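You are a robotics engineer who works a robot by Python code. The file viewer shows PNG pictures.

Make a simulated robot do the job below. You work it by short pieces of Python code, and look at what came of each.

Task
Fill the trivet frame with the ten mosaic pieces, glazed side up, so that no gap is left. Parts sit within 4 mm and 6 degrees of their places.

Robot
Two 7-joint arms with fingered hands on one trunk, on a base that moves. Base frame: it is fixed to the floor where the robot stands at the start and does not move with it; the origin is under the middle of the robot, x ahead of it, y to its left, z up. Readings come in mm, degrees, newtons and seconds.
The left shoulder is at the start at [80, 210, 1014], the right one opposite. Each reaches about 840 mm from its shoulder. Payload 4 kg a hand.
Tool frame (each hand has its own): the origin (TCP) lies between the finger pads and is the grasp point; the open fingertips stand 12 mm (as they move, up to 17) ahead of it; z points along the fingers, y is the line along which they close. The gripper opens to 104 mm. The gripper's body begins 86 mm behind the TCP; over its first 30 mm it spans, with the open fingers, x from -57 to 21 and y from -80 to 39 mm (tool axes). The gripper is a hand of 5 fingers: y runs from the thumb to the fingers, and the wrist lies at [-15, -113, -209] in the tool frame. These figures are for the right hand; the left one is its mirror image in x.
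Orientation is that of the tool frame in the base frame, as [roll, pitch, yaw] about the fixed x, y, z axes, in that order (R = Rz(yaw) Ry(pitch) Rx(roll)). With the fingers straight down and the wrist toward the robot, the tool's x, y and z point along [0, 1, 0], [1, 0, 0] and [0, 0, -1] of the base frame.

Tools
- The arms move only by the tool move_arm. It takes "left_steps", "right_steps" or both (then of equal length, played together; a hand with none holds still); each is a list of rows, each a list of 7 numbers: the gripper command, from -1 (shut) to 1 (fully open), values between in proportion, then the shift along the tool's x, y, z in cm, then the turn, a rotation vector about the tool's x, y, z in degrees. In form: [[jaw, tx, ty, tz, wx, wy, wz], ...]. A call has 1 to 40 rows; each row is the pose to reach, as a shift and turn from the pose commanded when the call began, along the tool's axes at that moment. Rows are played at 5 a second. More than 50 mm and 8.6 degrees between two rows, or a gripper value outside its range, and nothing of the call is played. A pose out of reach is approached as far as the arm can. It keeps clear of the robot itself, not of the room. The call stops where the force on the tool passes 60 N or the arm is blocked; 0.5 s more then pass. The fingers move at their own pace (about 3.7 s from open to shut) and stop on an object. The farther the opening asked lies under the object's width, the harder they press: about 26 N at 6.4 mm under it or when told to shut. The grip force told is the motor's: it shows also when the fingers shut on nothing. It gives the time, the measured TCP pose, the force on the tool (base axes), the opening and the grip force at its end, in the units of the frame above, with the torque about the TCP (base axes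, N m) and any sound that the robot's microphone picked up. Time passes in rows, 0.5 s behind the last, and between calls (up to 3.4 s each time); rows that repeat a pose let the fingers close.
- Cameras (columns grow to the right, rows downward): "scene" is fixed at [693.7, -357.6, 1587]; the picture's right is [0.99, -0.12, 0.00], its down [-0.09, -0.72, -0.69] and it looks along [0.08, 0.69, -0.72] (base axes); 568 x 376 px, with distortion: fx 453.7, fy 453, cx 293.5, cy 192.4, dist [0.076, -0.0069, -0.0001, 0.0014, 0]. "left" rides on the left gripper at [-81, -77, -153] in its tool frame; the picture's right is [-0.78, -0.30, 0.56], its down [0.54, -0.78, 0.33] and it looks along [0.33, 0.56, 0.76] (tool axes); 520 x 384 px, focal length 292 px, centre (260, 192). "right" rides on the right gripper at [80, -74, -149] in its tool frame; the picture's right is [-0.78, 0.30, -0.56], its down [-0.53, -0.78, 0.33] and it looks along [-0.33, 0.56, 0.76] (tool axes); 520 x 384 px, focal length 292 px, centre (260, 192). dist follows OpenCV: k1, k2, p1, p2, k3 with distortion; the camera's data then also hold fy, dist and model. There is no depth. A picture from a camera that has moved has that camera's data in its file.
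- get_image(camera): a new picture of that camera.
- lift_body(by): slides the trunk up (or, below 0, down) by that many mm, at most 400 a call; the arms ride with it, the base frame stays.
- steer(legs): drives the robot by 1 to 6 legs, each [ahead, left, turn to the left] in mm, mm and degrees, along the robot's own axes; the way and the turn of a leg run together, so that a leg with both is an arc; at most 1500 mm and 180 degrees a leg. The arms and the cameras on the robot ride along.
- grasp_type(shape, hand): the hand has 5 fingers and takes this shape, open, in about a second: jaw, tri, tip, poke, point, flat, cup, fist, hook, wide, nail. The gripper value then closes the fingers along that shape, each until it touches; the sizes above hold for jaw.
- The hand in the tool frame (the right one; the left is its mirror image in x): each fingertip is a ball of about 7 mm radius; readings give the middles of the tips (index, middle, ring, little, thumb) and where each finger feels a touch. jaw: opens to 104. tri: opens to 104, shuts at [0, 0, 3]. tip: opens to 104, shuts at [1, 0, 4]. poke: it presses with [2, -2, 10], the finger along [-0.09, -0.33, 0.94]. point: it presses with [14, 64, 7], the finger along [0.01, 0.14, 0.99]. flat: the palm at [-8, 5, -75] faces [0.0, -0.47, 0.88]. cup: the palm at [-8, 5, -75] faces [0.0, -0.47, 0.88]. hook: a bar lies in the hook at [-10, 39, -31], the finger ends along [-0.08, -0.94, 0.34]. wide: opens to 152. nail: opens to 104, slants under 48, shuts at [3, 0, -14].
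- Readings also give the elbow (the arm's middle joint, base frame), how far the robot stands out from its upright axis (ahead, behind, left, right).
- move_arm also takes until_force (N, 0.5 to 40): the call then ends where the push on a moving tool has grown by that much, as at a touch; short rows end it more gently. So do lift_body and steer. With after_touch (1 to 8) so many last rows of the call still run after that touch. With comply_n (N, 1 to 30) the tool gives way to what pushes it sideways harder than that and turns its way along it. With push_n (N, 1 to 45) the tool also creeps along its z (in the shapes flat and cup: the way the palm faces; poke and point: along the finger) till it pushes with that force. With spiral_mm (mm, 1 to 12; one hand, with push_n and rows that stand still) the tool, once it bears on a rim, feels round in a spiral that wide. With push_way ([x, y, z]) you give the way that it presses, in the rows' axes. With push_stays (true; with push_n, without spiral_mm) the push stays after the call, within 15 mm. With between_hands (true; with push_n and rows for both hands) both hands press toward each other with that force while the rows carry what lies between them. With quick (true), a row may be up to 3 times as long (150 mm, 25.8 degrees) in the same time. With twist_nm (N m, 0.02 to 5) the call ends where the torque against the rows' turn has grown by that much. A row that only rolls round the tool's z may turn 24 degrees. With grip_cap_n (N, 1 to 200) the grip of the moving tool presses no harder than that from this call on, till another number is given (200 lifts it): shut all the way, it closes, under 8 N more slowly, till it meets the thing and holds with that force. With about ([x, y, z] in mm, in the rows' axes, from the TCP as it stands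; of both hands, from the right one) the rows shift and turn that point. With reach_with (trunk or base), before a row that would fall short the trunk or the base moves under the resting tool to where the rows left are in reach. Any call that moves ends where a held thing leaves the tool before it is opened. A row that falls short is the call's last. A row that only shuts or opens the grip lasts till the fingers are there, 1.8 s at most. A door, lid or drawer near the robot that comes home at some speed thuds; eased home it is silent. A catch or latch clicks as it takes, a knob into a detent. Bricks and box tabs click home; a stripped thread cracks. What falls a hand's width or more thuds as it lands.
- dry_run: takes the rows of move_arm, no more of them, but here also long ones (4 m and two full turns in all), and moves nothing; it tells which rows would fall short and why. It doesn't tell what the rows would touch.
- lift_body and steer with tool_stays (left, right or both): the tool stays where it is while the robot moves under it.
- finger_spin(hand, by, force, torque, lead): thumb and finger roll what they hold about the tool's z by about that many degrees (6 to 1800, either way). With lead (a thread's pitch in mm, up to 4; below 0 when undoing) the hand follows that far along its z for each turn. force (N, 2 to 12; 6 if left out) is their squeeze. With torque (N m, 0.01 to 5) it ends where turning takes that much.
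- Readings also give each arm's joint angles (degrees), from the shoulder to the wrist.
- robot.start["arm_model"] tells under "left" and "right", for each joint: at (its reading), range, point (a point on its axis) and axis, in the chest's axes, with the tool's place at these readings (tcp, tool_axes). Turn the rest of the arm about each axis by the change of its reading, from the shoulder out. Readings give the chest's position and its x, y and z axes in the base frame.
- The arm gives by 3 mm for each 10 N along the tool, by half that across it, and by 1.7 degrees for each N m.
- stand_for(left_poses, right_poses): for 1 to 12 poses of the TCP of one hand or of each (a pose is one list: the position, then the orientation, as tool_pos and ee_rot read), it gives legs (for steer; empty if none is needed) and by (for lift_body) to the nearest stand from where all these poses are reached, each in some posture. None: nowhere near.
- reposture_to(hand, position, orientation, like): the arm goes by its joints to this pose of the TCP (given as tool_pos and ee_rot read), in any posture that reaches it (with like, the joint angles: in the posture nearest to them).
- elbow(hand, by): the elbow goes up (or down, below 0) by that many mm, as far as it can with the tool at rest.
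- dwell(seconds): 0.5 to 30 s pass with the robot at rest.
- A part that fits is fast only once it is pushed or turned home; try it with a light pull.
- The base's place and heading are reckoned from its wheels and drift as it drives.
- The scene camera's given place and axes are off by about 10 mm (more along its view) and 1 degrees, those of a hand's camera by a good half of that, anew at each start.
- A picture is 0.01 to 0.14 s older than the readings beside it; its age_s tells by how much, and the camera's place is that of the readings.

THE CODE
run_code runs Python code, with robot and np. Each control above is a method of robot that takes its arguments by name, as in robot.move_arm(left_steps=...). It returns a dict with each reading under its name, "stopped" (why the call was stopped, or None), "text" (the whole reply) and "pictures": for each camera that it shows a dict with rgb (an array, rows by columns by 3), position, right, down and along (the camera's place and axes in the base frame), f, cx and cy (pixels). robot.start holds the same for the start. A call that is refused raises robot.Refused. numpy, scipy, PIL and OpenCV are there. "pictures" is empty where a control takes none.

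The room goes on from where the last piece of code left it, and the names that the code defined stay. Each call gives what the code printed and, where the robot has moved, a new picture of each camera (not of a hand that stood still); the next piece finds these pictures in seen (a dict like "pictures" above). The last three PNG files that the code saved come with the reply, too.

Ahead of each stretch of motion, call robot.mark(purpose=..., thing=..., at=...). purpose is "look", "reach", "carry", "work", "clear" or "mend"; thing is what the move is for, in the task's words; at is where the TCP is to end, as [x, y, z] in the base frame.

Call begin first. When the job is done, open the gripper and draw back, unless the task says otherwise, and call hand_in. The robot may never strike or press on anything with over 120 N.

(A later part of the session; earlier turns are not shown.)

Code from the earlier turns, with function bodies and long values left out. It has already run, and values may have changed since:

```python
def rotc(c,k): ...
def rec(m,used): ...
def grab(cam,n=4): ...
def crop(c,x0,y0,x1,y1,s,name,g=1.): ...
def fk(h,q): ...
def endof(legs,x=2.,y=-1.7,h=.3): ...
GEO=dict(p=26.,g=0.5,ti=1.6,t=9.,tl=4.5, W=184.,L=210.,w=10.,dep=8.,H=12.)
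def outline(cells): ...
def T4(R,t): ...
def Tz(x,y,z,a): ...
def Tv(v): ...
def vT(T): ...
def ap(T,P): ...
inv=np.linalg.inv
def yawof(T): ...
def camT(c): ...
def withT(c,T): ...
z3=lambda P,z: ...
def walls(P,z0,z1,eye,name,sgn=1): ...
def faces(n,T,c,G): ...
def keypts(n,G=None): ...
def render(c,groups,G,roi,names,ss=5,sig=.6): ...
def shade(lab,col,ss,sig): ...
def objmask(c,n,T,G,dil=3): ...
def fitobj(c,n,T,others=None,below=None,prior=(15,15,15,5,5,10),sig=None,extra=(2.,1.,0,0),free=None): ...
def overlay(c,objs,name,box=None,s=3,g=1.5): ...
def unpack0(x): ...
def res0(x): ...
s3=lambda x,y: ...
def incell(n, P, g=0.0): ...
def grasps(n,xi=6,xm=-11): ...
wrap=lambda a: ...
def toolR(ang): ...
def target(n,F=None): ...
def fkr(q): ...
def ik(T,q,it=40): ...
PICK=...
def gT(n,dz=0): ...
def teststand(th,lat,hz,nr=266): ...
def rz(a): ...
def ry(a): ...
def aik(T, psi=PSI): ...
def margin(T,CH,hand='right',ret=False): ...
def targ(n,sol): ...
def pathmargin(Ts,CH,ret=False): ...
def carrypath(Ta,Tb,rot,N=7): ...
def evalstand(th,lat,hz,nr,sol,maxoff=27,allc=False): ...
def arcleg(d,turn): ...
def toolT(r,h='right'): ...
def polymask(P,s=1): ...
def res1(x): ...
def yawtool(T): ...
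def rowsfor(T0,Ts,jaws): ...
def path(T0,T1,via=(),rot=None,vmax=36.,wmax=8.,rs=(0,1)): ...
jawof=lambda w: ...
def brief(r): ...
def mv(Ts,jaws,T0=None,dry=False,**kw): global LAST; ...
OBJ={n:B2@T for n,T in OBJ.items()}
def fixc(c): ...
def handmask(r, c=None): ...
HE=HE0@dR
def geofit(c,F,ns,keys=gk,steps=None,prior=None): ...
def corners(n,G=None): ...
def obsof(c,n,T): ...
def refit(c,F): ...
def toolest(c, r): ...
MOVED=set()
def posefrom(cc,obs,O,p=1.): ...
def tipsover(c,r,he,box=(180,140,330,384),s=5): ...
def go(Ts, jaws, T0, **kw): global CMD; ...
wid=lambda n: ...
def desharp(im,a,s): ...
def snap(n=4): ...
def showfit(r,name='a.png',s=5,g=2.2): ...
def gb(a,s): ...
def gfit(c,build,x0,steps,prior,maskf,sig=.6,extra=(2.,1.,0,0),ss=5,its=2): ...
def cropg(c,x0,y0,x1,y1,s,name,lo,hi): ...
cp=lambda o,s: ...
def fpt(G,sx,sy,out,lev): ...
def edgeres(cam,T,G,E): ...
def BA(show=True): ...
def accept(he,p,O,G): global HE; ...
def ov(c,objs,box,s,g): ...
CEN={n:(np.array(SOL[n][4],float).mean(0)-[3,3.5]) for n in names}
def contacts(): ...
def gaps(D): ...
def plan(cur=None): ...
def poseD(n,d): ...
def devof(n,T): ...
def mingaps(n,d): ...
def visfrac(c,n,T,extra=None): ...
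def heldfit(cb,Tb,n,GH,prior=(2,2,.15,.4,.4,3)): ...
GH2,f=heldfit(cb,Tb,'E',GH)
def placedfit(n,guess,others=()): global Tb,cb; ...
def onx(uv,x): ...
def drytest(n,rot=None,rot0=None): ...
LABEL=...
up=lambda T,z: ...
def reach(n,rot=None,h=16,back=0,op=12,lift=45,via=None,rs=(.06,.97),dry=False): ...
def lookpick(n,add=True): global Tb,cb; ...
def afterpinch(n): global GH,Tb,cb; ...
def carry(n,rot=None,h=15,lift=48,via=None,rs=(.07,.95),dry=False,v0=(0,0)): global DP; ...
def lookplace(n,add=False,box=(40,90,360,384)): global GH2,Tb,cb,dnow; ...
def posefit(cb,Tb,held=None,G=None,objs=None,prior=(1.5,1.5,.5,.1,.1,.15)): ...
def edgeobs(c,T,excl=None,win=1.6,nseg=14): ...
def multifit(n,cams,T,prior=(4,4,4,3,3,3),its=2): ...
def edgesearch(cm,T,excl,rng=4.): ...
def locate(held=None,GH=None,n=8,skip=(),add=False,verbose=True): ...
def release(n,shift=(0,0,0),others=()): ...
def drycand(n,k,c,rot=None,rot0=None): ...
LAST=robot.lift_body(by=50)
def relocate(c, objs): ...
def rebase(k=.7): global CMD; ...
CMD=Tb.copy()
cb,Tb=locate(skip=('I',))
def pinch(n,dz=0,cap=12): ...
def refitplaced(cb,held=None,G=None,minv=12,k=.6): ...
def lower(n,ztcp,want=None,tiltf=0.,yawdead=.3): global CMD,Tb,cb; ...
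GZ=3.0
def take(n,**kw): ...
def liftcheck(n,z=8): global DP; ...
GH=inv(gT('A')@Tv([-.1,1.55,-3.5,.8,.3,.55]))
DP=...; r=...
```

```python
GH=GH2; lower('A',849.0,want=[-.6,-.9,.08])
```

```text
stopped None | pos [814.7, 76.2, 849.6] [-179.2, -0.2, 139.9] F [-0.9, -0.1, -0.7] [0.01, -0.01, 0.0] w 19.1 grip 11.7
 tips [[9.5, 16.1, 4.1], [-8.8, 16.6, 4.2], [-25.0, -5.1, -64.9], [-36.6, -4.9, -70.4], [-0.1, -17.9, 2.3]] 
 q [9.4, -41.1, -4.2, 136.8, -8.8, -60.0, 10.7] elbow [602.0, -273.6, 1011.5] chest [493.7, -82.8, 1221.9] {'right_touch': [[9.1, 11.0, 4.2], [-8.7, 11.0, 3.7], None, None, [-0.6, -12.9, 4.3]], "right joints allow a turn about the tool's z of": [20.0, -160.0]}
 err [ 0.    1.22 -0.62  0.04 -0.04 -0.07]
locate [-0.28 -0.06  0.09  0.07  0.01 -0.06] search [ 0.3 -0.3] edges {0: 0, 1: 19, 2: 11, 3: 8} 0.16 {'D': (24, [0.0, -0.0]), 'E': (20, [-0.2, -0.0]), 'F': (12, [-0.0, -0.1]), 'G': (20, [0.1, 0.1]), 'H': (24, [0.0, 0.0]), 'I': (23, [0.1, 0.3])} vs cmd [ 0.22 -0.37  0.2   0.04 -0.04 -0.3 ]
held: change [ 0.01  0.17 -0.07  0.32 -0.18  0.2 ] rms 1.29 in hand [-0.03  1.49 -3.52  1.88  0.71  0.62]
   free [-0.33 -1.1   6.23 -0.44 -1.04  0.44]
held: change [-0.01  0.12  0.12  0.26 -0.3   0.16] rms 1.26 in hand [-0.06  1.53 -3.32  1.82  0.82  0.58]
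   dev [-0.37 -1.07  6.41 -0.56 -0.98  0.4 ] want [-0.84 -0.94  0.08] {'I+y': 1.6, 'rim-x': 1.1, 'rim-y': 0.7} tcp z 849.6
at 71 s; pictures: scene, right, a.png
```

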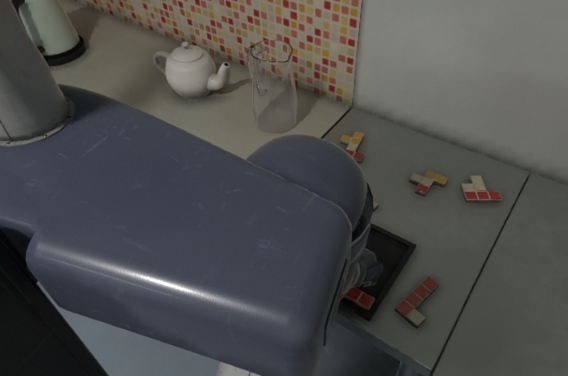

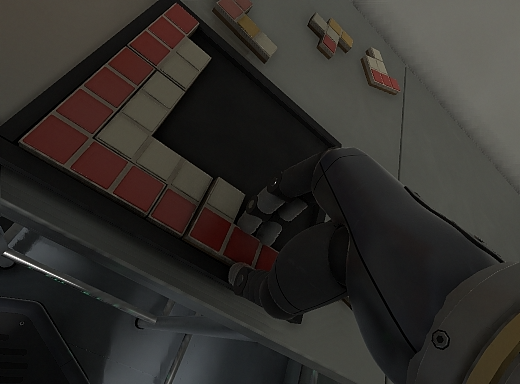

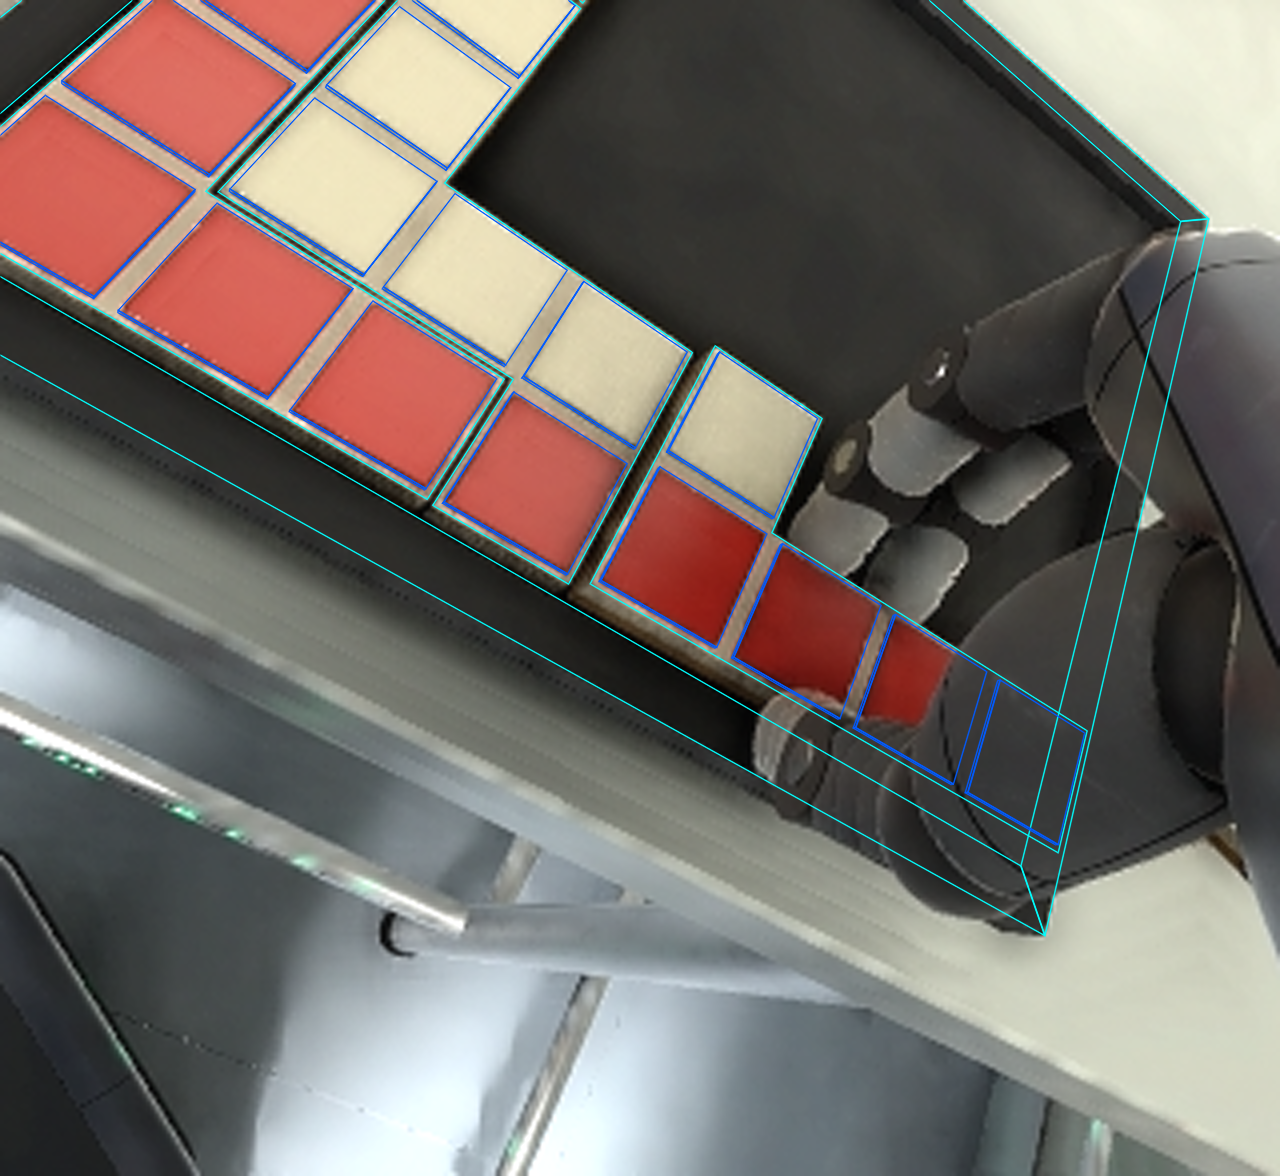

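```python
release('A',(-.2,.25,-.8))
PICK['B']=(0,(.5,2.1),2)
for a in [('B',0,(.5,2.1)),('B',1,(.9,2.5)),('B',1,(.1,1)),('B',2,(0,1.0)),('B',3,(.1,1))]: drycand(*a)
```

```text
stopped None | pos [814.6, 76.2, 849.7] [-179.2, -0.2, 139.9] F [-0.1, -0.1, -0.5] [0.0, 0.01, -0.02] w 19.1 grip 11.8
 tips [[9.5, 16.1, 4.1], [-8.8, 16.6, 4.2], [-25.0, -5.1, -64.9], [-36.6, -4.9, -70.4], [-0.1, -17.9, 2.3]] 
 q [9.4, -41.2, -4.3, 136.8, -8.8, -60.0, 10.7] elbow [604.0, -275.0, 1011.1] chest [493.7, -82.8, 1221.9] {'right_touch': [[9.0, 10.3, 3.9], [-9.8, 11.3, 4.2], None, None, [0.0, -12.7, 4.3]], "right joints allow a turn about the tool's z of": [20.0, -160.0]}
 err [ 0.04  1.16 -0.93 -0.05 -0.01  0.02]
stopped None | pos [813.5, 75.8, 850.0] [-179.2, -0.2, 139.9] F [0.1, -0.1, -0.6] [0.02, 0.01, 0.04] w 30.2 grip 0.0
 tips [[9.5, 23.2, 4.1], [-8.7, 21.4, 3.4], [-25.0, -7.3, -56.9], [-37.1, -7.0, -62.9], [0.0, -23.4, 3.0]] 
 q [9.4, -41.1, -4.4, 136.7, -8.9, -59.9, 10.8] elbow [601.8, -272.6, 1012.0] chest [493.7, -82.9, 1221.9] {'left_mean force': [0.04, 0.01, 0.0], 'right_mean force': [-0.04, -0.01, -0.32], "right joints allow a turn about the tool's z of": [20.0, -160.0]}
 err [ 0.62  0.15 -1.22 -0.05 -0.01  0.02]
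locate [-0.2   0.04  0.1  -0.02 -0.   -0.06] search [ 0.3 -0.3] edges {0: 0, 1: 19, 2: 11, 3: 6} 0.12 {'D': (24, [0.1, 0.1]), 'E': (20, [-0.1, 0.0]), 'F': (12, [0.1, -0.0]), 'G': (20, [0.1, 0.0]), 'H': (24, [-0.1, -0.0]), 'I': (21, [-0.1, 0.0])} vs cmd [ 0.52  0.17  0.04  0.   -0.06 -0.29]
A free fit [-0.09  0.17 -0.33  0.3  -0.13  0.04] 1.45 | flat fit [-0.25  0.28 -0.04] 1.37 {'I+y': 0.3, 'rim-x': 1.5, 'rim-y': 2.2}
B 0 (0.5, 2.1) phi -1 0 rows 8 16 : every row is in reach
B 1 (0.9, 2.5) phi 89 90 rows 8 16 : every row is in reach
B 1 (0.1, 1) phi 89 90 rows 8 16 : right hand would fall short: row 15, 16 (row 15: joint 1, 6 at its end (1 is at the shoulder); short by 5.0 mm and 0.0 degrees; another posture of the arm reaches the last pose; with reach_with the robot looks for a place from which the rows are in reach)
B 2 (0, 1.0) phi 179 -180 rows 12 20 : right hand would fall short: row 15 (row 15: joint 7 at its end (1 is at the shoulder); short by 1.0 mm and 7.0 degrees; another posture of the arm reaches the last pose; with reach_with the robot looks for a place from which the rows are in reach)
B 3 (0.1, 1) phi -91 -90 rows 8 16 : every row is in reach
at 73 s; pictures: scene, right, a.png
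```

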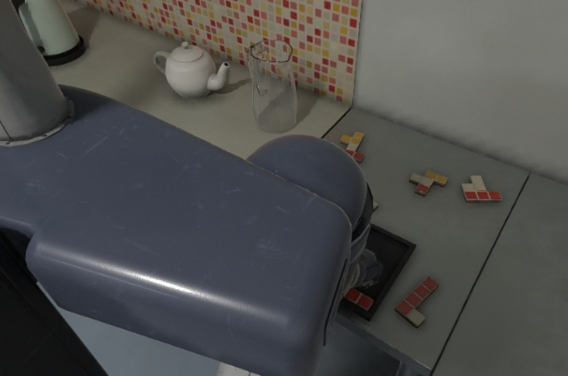

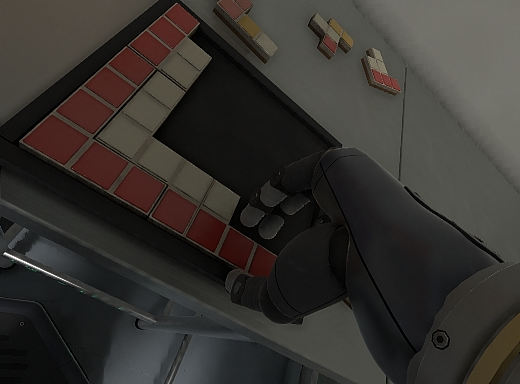

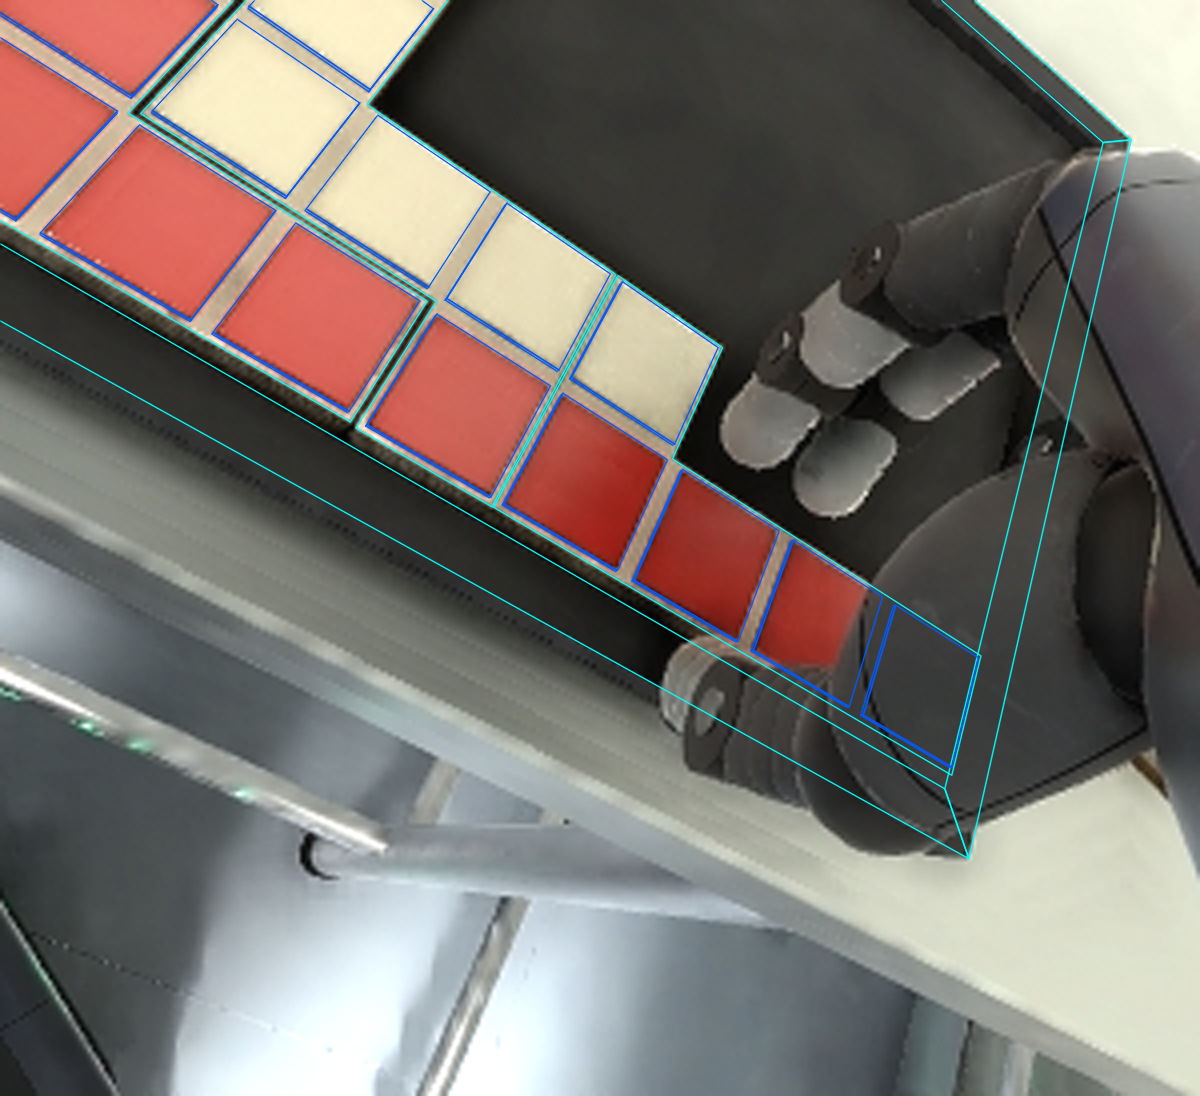

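```python
PICK['B']=(0,(.5,2.04),2); GZ=2.8
def pinch(n,dz=0,cap=12):
    Tp=OBJ[n]@gT(n,GZ+dz)@T4(np.eye(3),[0,1.,0]); jo=jawof(LAST['right_width']); jc=jawof(wid(n)-8)
    T0=Tb.copy(); T0[:3,3]=(Tb[:3,3]+CMD[:3,3])/2; T0[2,3]=CMD[2,3]
    e=vT(inv(T0)@Tp); e[3:]*=np.abs(e[3:])>.5; Tp=T0@Tv(e)
    Ts=path(T0,Tp,via=[np.r_[Tp[:2,3],T0[2,3]-1]],vmax=8,wmax=2)
    go(Ts+[Tp,Tp],[jo]*(len(Ts)+1)+[jc],T0,grip_cap_n=cap)
    afterpinch(n)
def take(n,cap=12,**kw):
    r=reach(n,**kw)
    if r['stopped']: return
    T0=OBJ[n].copy(); lookpick(n); e=vT(inv(Tb)@OBJ[n]@gT(n,GZ))
    if np.abs(vT(inv(T0)@OBJ[n])).max()>1.5 or np.abs(e[:2]).max()>5 or np.abs(e[3:]).max()>2: print('CHECK'); return
    rebase(.3); pinch(n,cap=cap)
take('B',cap=14)
```

```text
stopped None | pos [770.7, 395.0, 849.6] [-179.8, -0.2, 139.7] F [0.1, 0.3, 0.9] [0.01, -0.04, 0.0] w 59.7 grip 0.1
 tips [[9.5, 37.3, 3.6], [-8.9, 36.5, 4.5], [-25.0, -7.0, -55.4], [-35.6, -8.7, -61.8], [-0.3, -38.7, 2.5]] 
 q [-6.0, 28.8, -28.4, 82.2, -14.2, -83.2, 48.9] elbow [767.9, 20.9, 952.6] chest [494.9, -79.5, 1222.8] {"right joints allow a turn about the tool's z of": [100.0, -160.0]}
 err [ 0.88 -0.74 -0.32  0.2   0.26 -0.22]
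locate [ 0.06 -0.49 -0.08  0.06 -0.01 -0.03] search [-0.3 -0.7] edges {0: 0, 1: 2, 2: 1, 3: 0} 0.27 {'B': (12, [0.0, -0.1]), 'C': (13, [-0.1, -0.0])} vs cmd [ 0.53 -0.86 -0.89  0.19  0.2  -0.23]
B seen off by [ 0.02  0.06 -0.39] 2.61
to go [-0.52  1.06 16.88 -0.19 -0.19  0.62]
stopped None | pos [772.9, 395.4, 834.3] [-179.9, 0.0, 139.2] F [0.4, -0.5, -0.5] [0.0, 0.01, 0.0] w 44.2 grip 13.8
 tips [[8.9, 28.2, 3.9], [-8.7, 28.4, 4.0], [-24.8, -6.8, -59.7], [-35.9, -8.0, -66.3], [0.0, -31.0, 3.0]] 
 q [-6.0, 27.9, -28.5, 79.9, -15.0, -80.5, 50.3] elbow [765.5, 18.1, 951.5] chest [494.9, -79.3, 1222.8] {'left_mean force': [0.13, 0.03, 0.07], 'right_mean force': [0.16, -0.11, 0.09], 'right_touch': [[9.1, 24.3, 3.6], [-9.1, 23.6, 4.5], None, None, [0.9, -25.7, 3.3]], "right joints allow a turn about the tool's z of": [100.0, -150.0]}
 err [-0.59 -0.15 -1.02 -0.1  -0.14 -0.11]
locate [ 0.52 -0.18  0.51  0.08 -0.01 -0.05] search [-0.1 -0.7] edges {0: 0, 1: 2, 2: 1, 3: 0} 0.1 {'C': (15, [-0.1, -0.0])} vs cmd [ 0.56 -0.59 -0.07  0.15  0.01 -0.27]
B shifted by [-0.21 -0.13  0.19] 2.58
free [-0.24  0.13  0.09  0.44  0.29 -0.07] in hand [ 0.45  1.02 -2.88  0.21  0.07  0.09]
at 78 s; pictures: scene, right, a.png
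```

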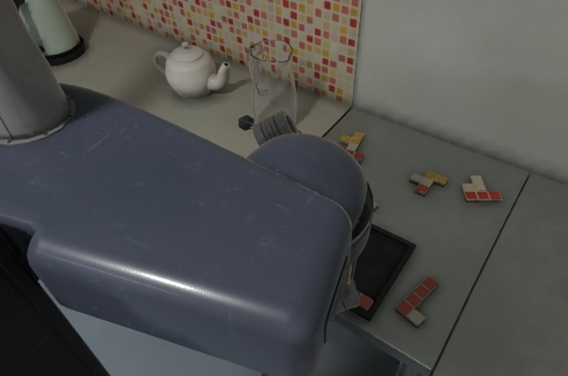

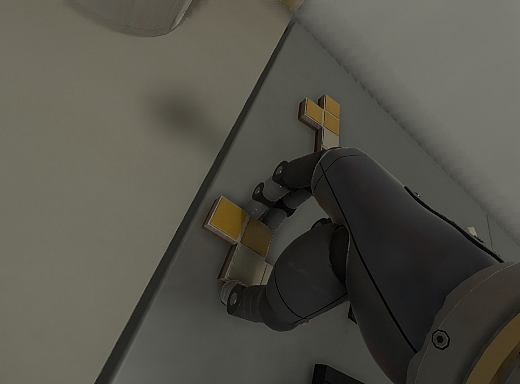

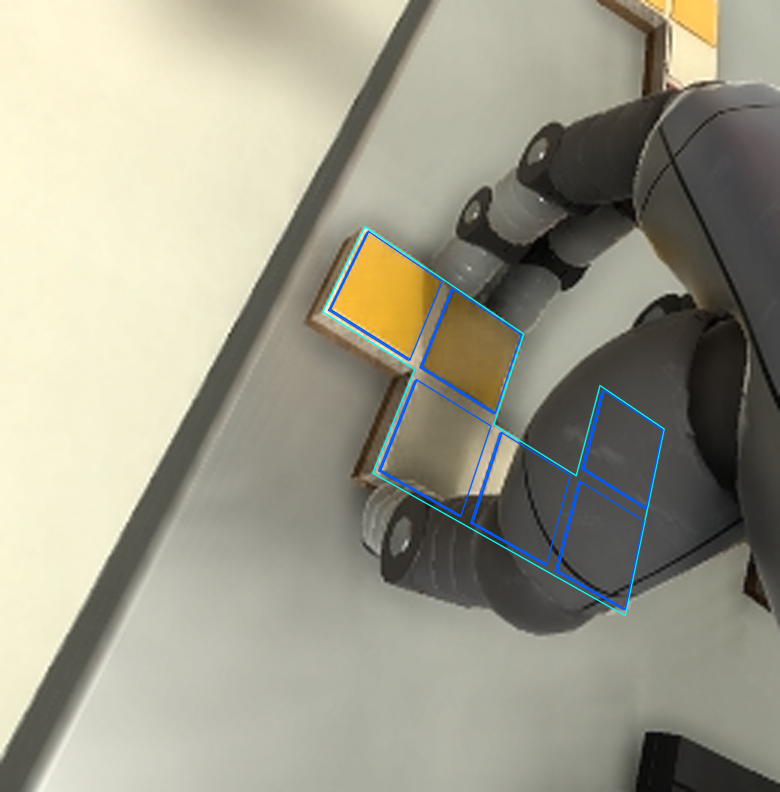

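```python
def bring(n,**kw):
    global DP
    r=carry(n,dry=True,**kw)
    if not r['text'].startswith('every'): return
    r=carry(n,**kw)
    if not r['stopped']: lookplace(n,add=True); refitplaced(cb,n,GH2); DP=plan(); print(DP[n])
bring('B',h=18)
```

```text
11 every row is in reach
right fingertips at the last pose, as now bent (base frame): [[843.0, 137.0, 856.0], [857.0, 125.0, 856.0], [847.0, 88.0, 920.0], [855.0, 80.0, 926.0], [812.0, 86.0, 857.0]]
stopped None | pos [833.4, 109.6, 862.8] [-179.9, 0.0, 139.9] F [-0.7, 0.5, -0.4] [0.01, 0.0, 0.03] w 42.7 grip 6.9
 tips [[8.9, 28.2, 3.9], [-8.9, 28.8, 3.9], [-25.5, -4.5, -66.0], [-36.7, -4.7, -70.1], [-0.6, -32.1, 3.7]] 
 q [15.3, -29.2, -9.3, 134.6, -9.4, -68.9, 7.6] elbow [617.3, -224.9, 967.5] chest [494.8, -81.8, 1223.3] {'right_touch': [[9.7, 22.6, 3.8], [-9.4, 22.9, 4.8], None, None, [0.0, -25.7, 3.1]], "right joints allow a turn about the tool's z of": [60.0, -80.0]}
 err [-0.56  0.91 -2.04 -0.11 -0.01  0.1 ]
locate [ 0.1  -0.28  0.31  0.01 -0.05 -0.07] search [ 0.9 -0.1] edges {0: 5, 1: 15, 2: 11, 3: 0} 0.1 {'A': (15, [-0.1, -0.1]), 'D': (23, [0.1, -0.0]), 'E': (20, [-0.1, 0.1]), 'F': (21, [-0.1, -0.1]), 'G': (20, [0.1, 0.0]), 'H': (24, [-0.0, -0.0]), 'I': (24, [0.0, 0.1]), 'J': (8, [0.1, -0.4])} vs cmd [-0.93  1.16 -0.81 -0.14 -0.1   0.11]
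held: change [-0.29 -0.   -0.35  0.58  0.32  0.7 ] rms 1.72 in hand [ 0.47  1.52 -3.06 -0.11 -0.51  0.79]
   free [ 0.9  -1.98 18.49  0.48  0.18  0.58]
held: change [-0.38  0.11 -0.08  0.32  0.17  0.66] rms 1.73 in hand [ 0.35  1.61 -2.86  0.04 -0.25  0.75]
   dev [ 0.81 -1.87 18.76  0.22  0.03  0.53] want [ 0.06 -1.03 -0.01] {'A-x': 1.8, 'rim-y': -0.2, 'A+y': 3.4} tcp z 861.6
   E was [-0.32  0.06  0.06] seen [-0.31  0.04  0.12]
   D was [-0.36 -0.5   0.43] seen [-0.37 -0.46  0.49]
   I was [-0.45 -0.51  0.22] seen [-0.42 -0.47  0.25]
   A was [-0.25  0.28 -0.04] seen [-0.33  0.15  0.06]
[ 0.03 -1.03  0.01]
at 81 s; pictures: scene, right, a.png
```

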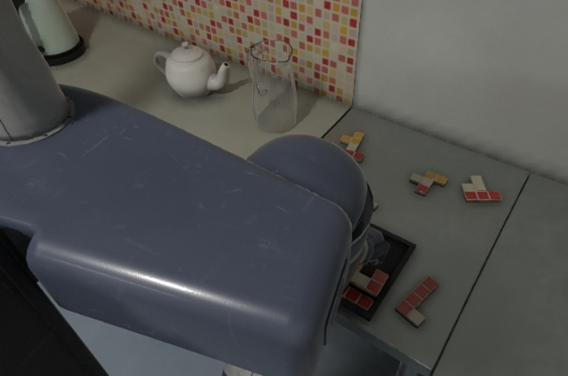

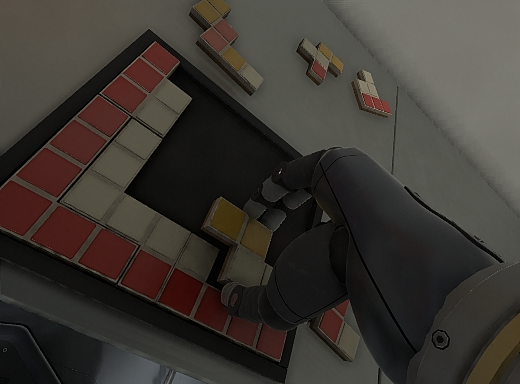

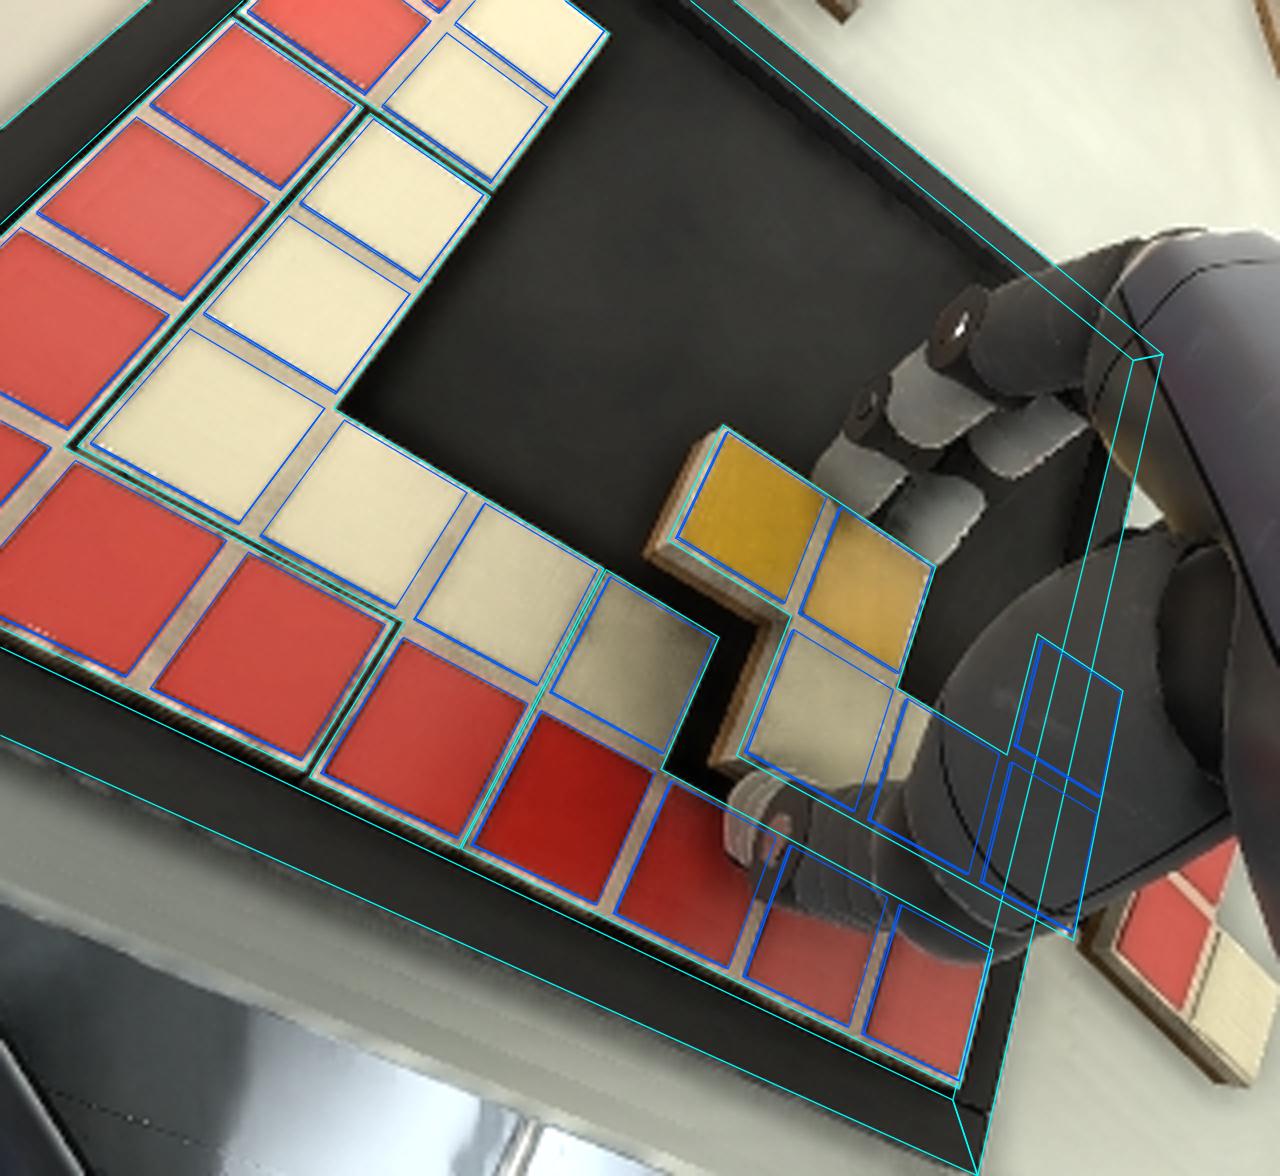

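```python
GH=GH2; lower('B',852.6,want=[-.05,-.85,0])
```

```text
stopped stopped in row 6 (right hand): the force on the tool changed by as much as was asked; the commanded pose now lies on the row's line, as far along as the tool got | pos [830.6, 109.3, 852.4] [-179.8, 0.1, 139.4] F [-0.7, 0.2, -0.6] [0.02, -0.01, 0.03] w 43.8 grip 7.8
 tips [[8.9, 28.2, 3.9], [-10.0, 28.0, 3.7], [-25.5, -4.5, -66.0], [-36.7, -4.7, -70.1], [0.1, -31.6, 3.5]] 
 q [15.3, -30.2, -10.1, 133.2, -10.7, -66.9, 9.0] elbow [614.9, -227.5, 973.4] chest [494.6, -82.0, 1223.3] {'right_touch': [[9.2, 23.2, 4.4], [-9.1, 23.2, 3.6], None, None, [-0.2, -26.4, 4.4]], "right joints allow a turn about the tool's z of": [70.0, -80.0], 'stopped in row 6 (right hand)': "the force on the tool changed by as much as was asked; the commanded pose now lies on the row's line, as far along as the tool got"}
 err [ 1.32 -1.6   0.2   0.13 -0.01 -0.05]
locate [ 0.15  0.27 -0.07  0.03 -0.05 -0.02] search [-0.5 -0.3] edges {0: 3, 1: 21, 2: 11, 3: 0} 0.08 {'A': (12, [0.1, -0.1]), 'D': (23, [0.1, 0.0]), 'E': (20, [0.1, 0.0]), 'F': (19, [-0.1, -0.1]), 'G': (20, [0.1, 0.0]), 'H': (24, [-0.1, -0.0]), 'I': (24, [-0.1, 0.1]), 'J': (5, [-0.0, -0.5])} vs cmd [ 0.48  0.48 -0.89 -0.   -0.19  0.08]
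held: change [-0.39  0.39  0.67  1.2   0.75  0.04] rms 1.73 in hand [-0.    1.98 -1.84 -0.72 -1.45  0.78]
   free [-1.14  0.93 10.57  1.34  0.92  0.06]
held: change [ 0.19 -0.02 -0.08  0.72 -0.09  0.21] rms 1.76 in hand [ 0.4   1.48 -2.71  0.13 -0.97  0.95]
   dev [-0.55  0.52  9.82  0.85  0.07  0.24] want [ 0.03 -1.03  0.01] {'A-x': 0.8, 'rim-y': 2.3, 'A+y': 0.9} tcp z 852.7
at 83 s; pictures: scene, right, a.png
```

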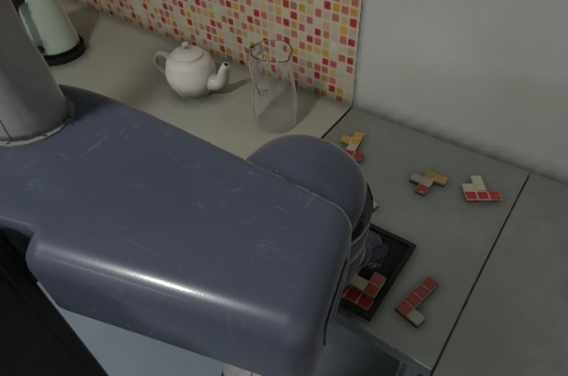

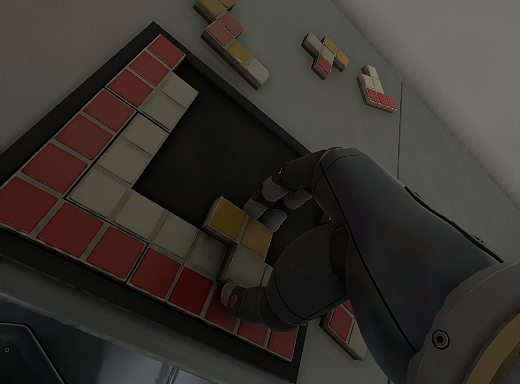

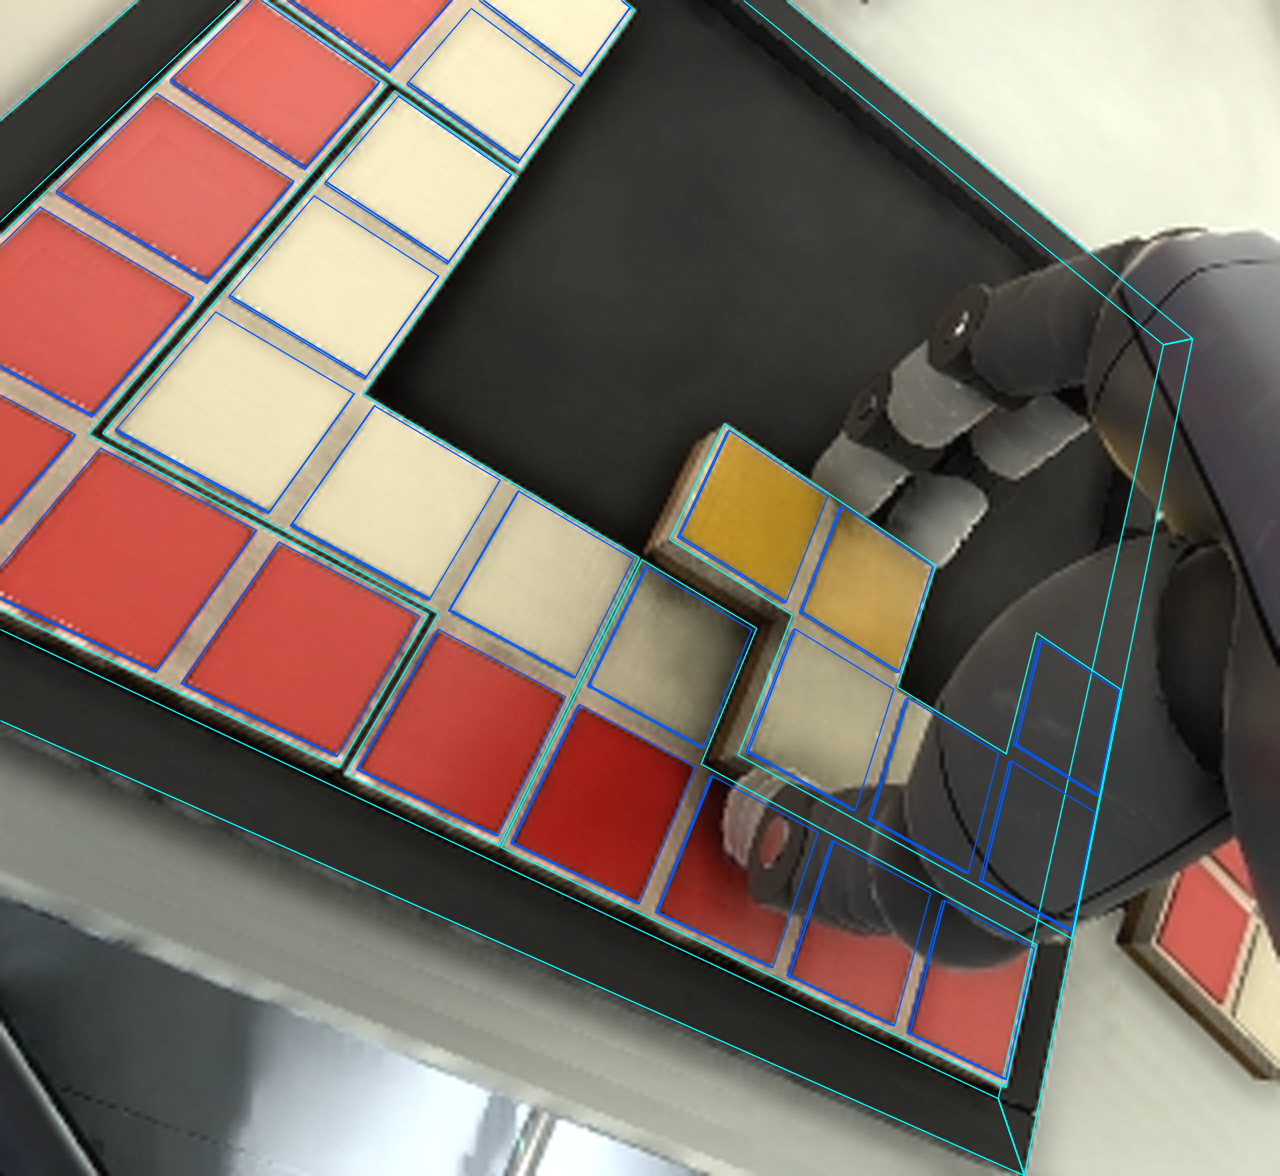

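```python
def nudge(n,shift,yaw=0.):
    global GH
    F=OBJ['frame']@Tz(*(CEN[n]*GEO['p']),0,0); T1=F@Tz(*shift,yaw)@inv(F)@Tb
    go([T1],jawof(wid(n)-JC),Tb); lookplace(n)
JC=8
nudge('B',(.5,-1.3,0))
if min(mingaps('B',dnow[[0,1,5]]).values())>.6 and abs(dnow[1]+.8)<.7: release('B')
```

```text
stopped None | pos [831.6, 109.8, 853.6] [-179.9, 0.1, 139.3] F [-0.2, 0.1, 1.6] [0.04, 0.07, 0.03] w 42.5 grip 7.3
 tips [[8.9, 28.2, 3.9], [-10.0, 28.0, 3.7], [-25.5, -4.5, -66.0], [-36.7, -4.7, -70.1], [0.3, -30.5, 2.5]] 
 q [15.3, -30.2, -9.6, 133.3, -10.2, -66.9, 8.6] elbow [614.9, -227.5, 973.4] chest [494.5, -82.0, 1223.3] {'right_touch': [[8.5, 23.5, 4.4], [-8.6, 22.7, 4.1], None, None, [1.5, -28.3, 3.8]], "right joints allow a turn about the tool's z of": [70.0, -80.0]}
 err [ 0.77 -0.37 -0.92 -0.11  0.08  0.08]
locate [-0.31 -0.36  0.13  0.08 -0.05 -0.04] search [ 0.9 -0.3] edges {0: 3, 1: 20, 2: 11, 3: 0} 0.09 {'A': (12, [0.1, -0.1]), 'D': (23, [0.1, -0.1]), 'E': (20, [-0.1, -0.1]), 'F': (19, [0.0, -0.0]), 'G': (20, [0.1, 0.0]), 'H': (24, [-0.1, 0.1]), 'I': (24, [-0.1, 0.1]), 'J': (5, [-0.1, -0.5])} vs cmd [ 0.18 -0.06 -0.24 -0.   -0.15  0.1 ]
held: change [ 0.01  0.39  0.2   0.59  0.61 -0.57] rms 1.58 in hand [ 0.    1.4  -2.5  -0.58 -0.84  0.18]
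   free [-0.78 -0.66 10.32  0.76  0.78 -0.55]
held: change [ 0.14  0.28 -0.07  0.6   0.28 -0.52] rms 1.59 in hand [ 0.11  1.29 -2.75 -0.25 -0.85  0.23]
   dev [-0.65 -0.77 10.06  0.77  0.45 -0.5 ] want [ 0.03 -1.03  0.01] {'A-x': 0.5, 'rim-y': 0.9, 'A+y': 2.0} tcp z 852.9
at 83 s; pictures: scene, a.png
```

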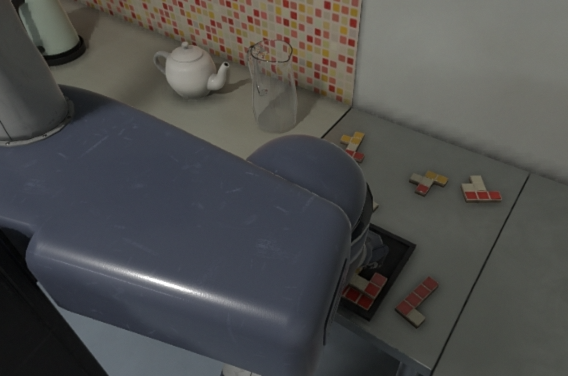

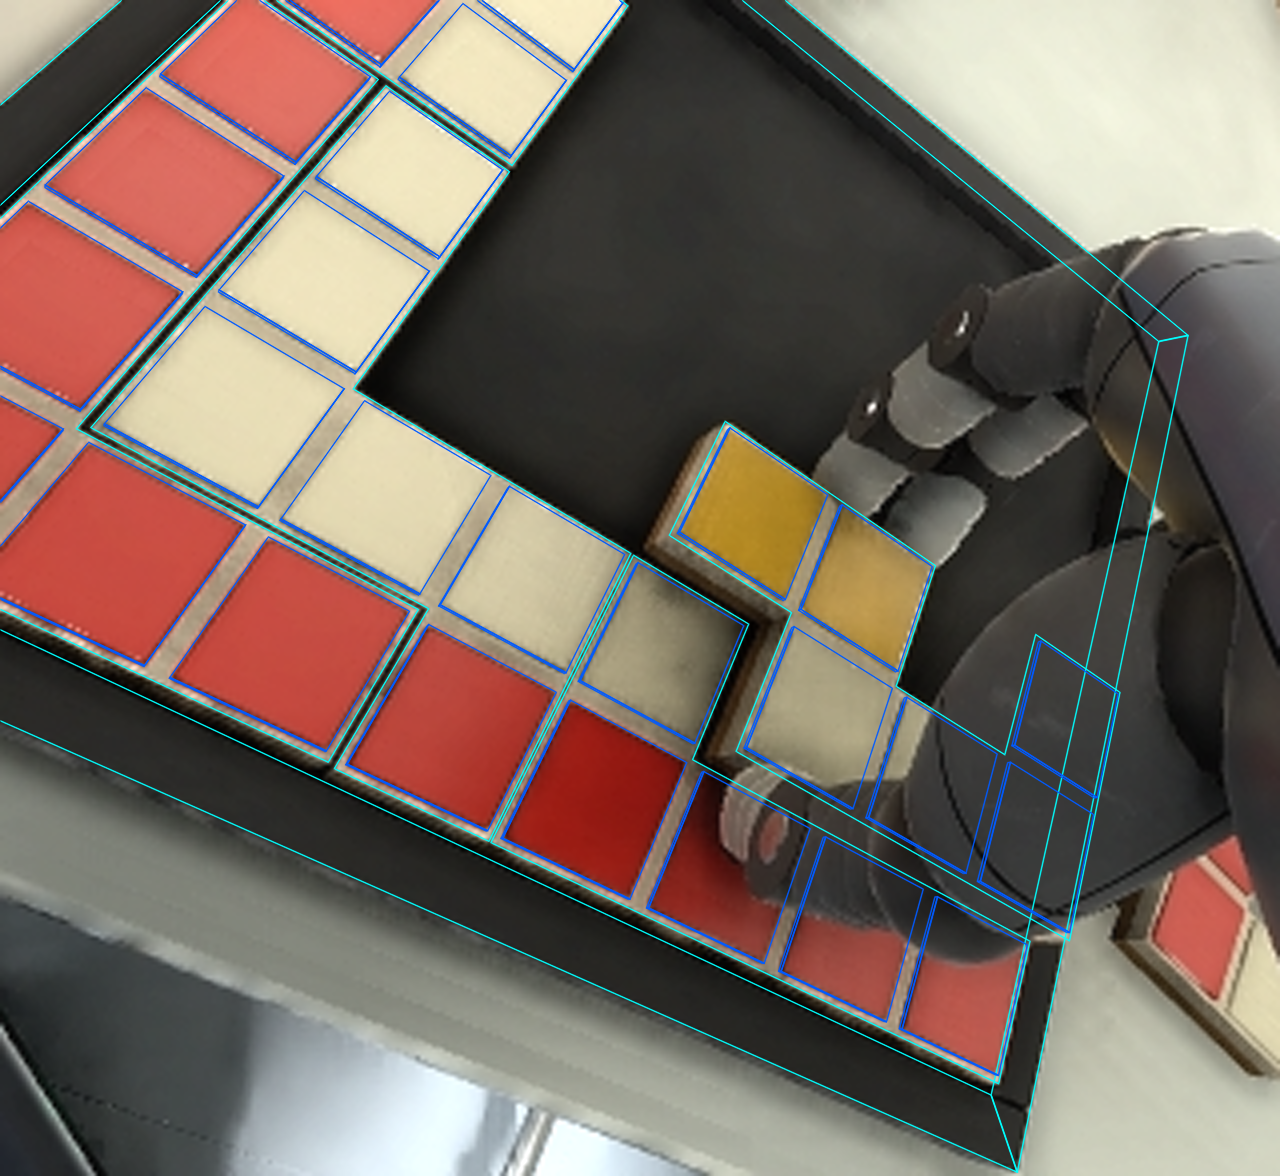

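```python
release('B',(.5,.1,.4),others=('A',))
```

```text
stopped None | pos [831.2, 109.8, 852.9] [-179.7, 0.1, 139.4] F [-0.3, -1.7, 1.7] [-0.03, 0.11, 0.07] w 43.5 grip 9.3
 tips [[8.9, 28.2, 3.9], [-7.8, 28.2, 3.7], [-25.5, -4.5, -66.0], [-36.7, -4.7, -70.1], [-0.8, -32.0, 2.9]] 
 q [15.3, -29.9, -9.9, 133.1, -10.6, -67.1, 8.9] elbow [616.8, -227.8, 972.4] chest [494.5, -82.1, 1223.3] {'right_touch': [[9.2, 23.2, 3.9], [-7.9, 22.5, 4.0], None, None, [-0.2, -28.1, 4.0]], "right joints allow a turn about the tool's z of": [70.0, -80.0]}
 err [ 1.27 -0.59  0.42  0.09  0.04 -0.03]
stopped None | pos [831.4, 109.9, 852.8] [-179.8, 0.1, 139.4] F [0.8, 0.0, 0.3] [-0.03, 0.01, -0.01] w 57.0 grip 0.0
 tips [[8.8, 35.1, 3.7], [-8.1, 34.9, 4.4], [-26.0, -5.9, -57.0], [-35.8, -7.7, -61.7], [0.1, -36.8, 3.3]] 
 q [15.3, -30.1, -9.9, 133.1, -10.6, -66.9, 8.9] elbow [614.6, -227.2, 971.9] chest [494.6, -82.0, 1223.3] {'left_mean force': [-0.09, 0.12, 0.09], 'right_mean force': [0.12, 0.1, 0.45], 'right_touch': [None, None, None, None, [3.0, -42.3, 11.6]], "right joints allow a turn about the tool's z of": [70.0, -80.0]}
 err [ 1.18 -0.38  0.52 -0.01  0.04 -0.03]
locate [-0.52  0.11 -0.35  0.03 -0.07 -0.01] search [ 0.9 -0.3] edges {0: 3, 1: 18, 2: 11, 3: 0} 0.09 {'A': (10, [0.2, 0.0]), 'D': (23, [0.1, 0.0]), 'E': (20, [-0.0, -0.0]), 'F': (19, [0.1, -0.1]), 'G': (20, [0.1, 0.0]), 'H': (24, [-0.0, 0.1]), 'I': (23, [-0.2, -0.1]), 'J': (5, [-0.1, -0.5])} vs cmd [ 1.03  0.1   0.31 -0.03 -0.24  0.08]
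B free fit [0.37 0.67 0.04 0.31 0.81 0.29] 1.23 | flat fit [0.42 0.64 0.33] 1.28 {'A-x': 1.6, 'rim-y': 2.4, 'A+y': 0.8}
A free fit [-0.41  0.54  0.68  0.57  0.52  0.2 ] 1.55 | flat fit [-0.26  0.26  0.07] 1.54 {'I+y': 0.3, 'rim-x': 1.5, 'B+x': 1.7, 'rim-y': 2.1, 'B-y': 0.9}
at 86 s; pictures: scene, right, a.png
```

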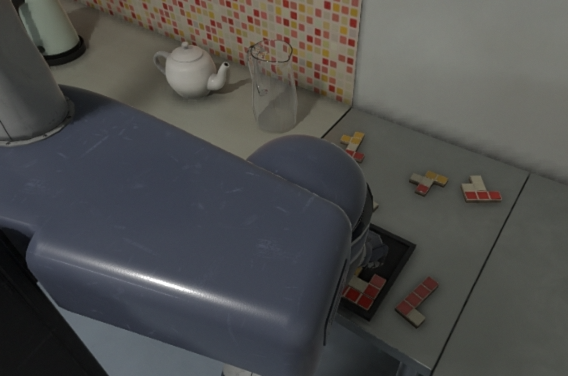

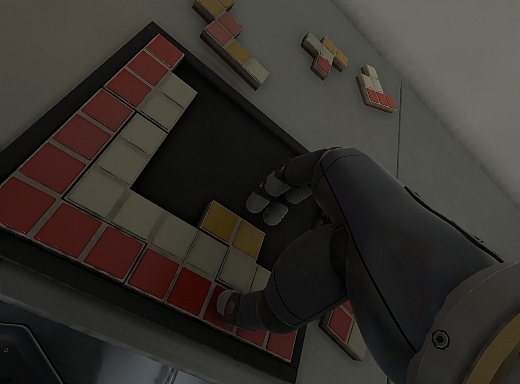

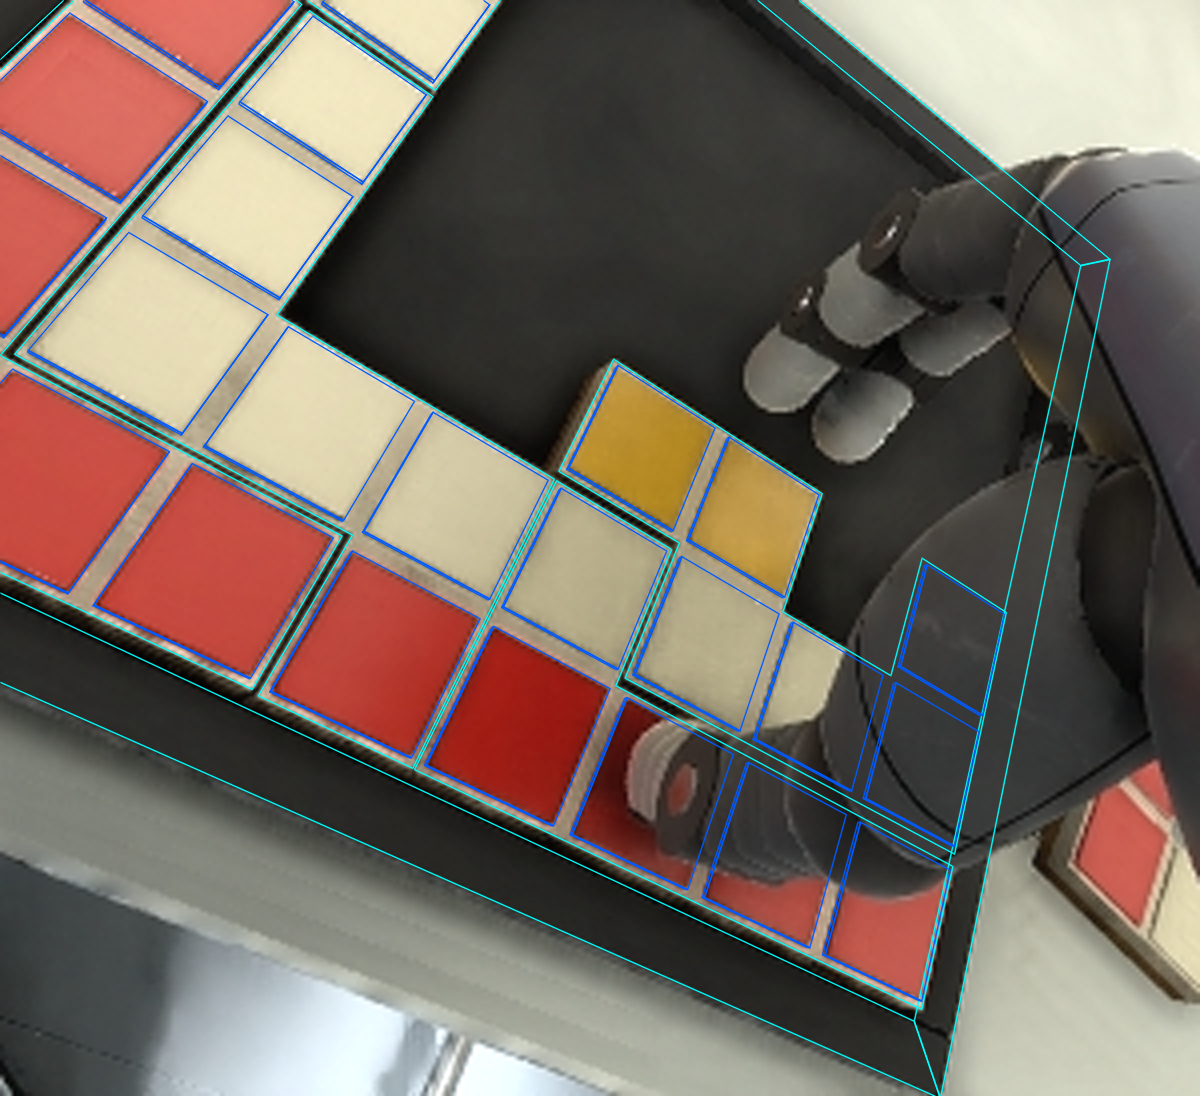

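```python
PICK['G']=(0,(1,-.12),3); rebase(.3)
drycand('G',0,(1,-.12))
```

```text
G 0 (1, -0.12) phi 1 90 rows 8 16 : every row is in reach
at 86 s; pictures: scene
```

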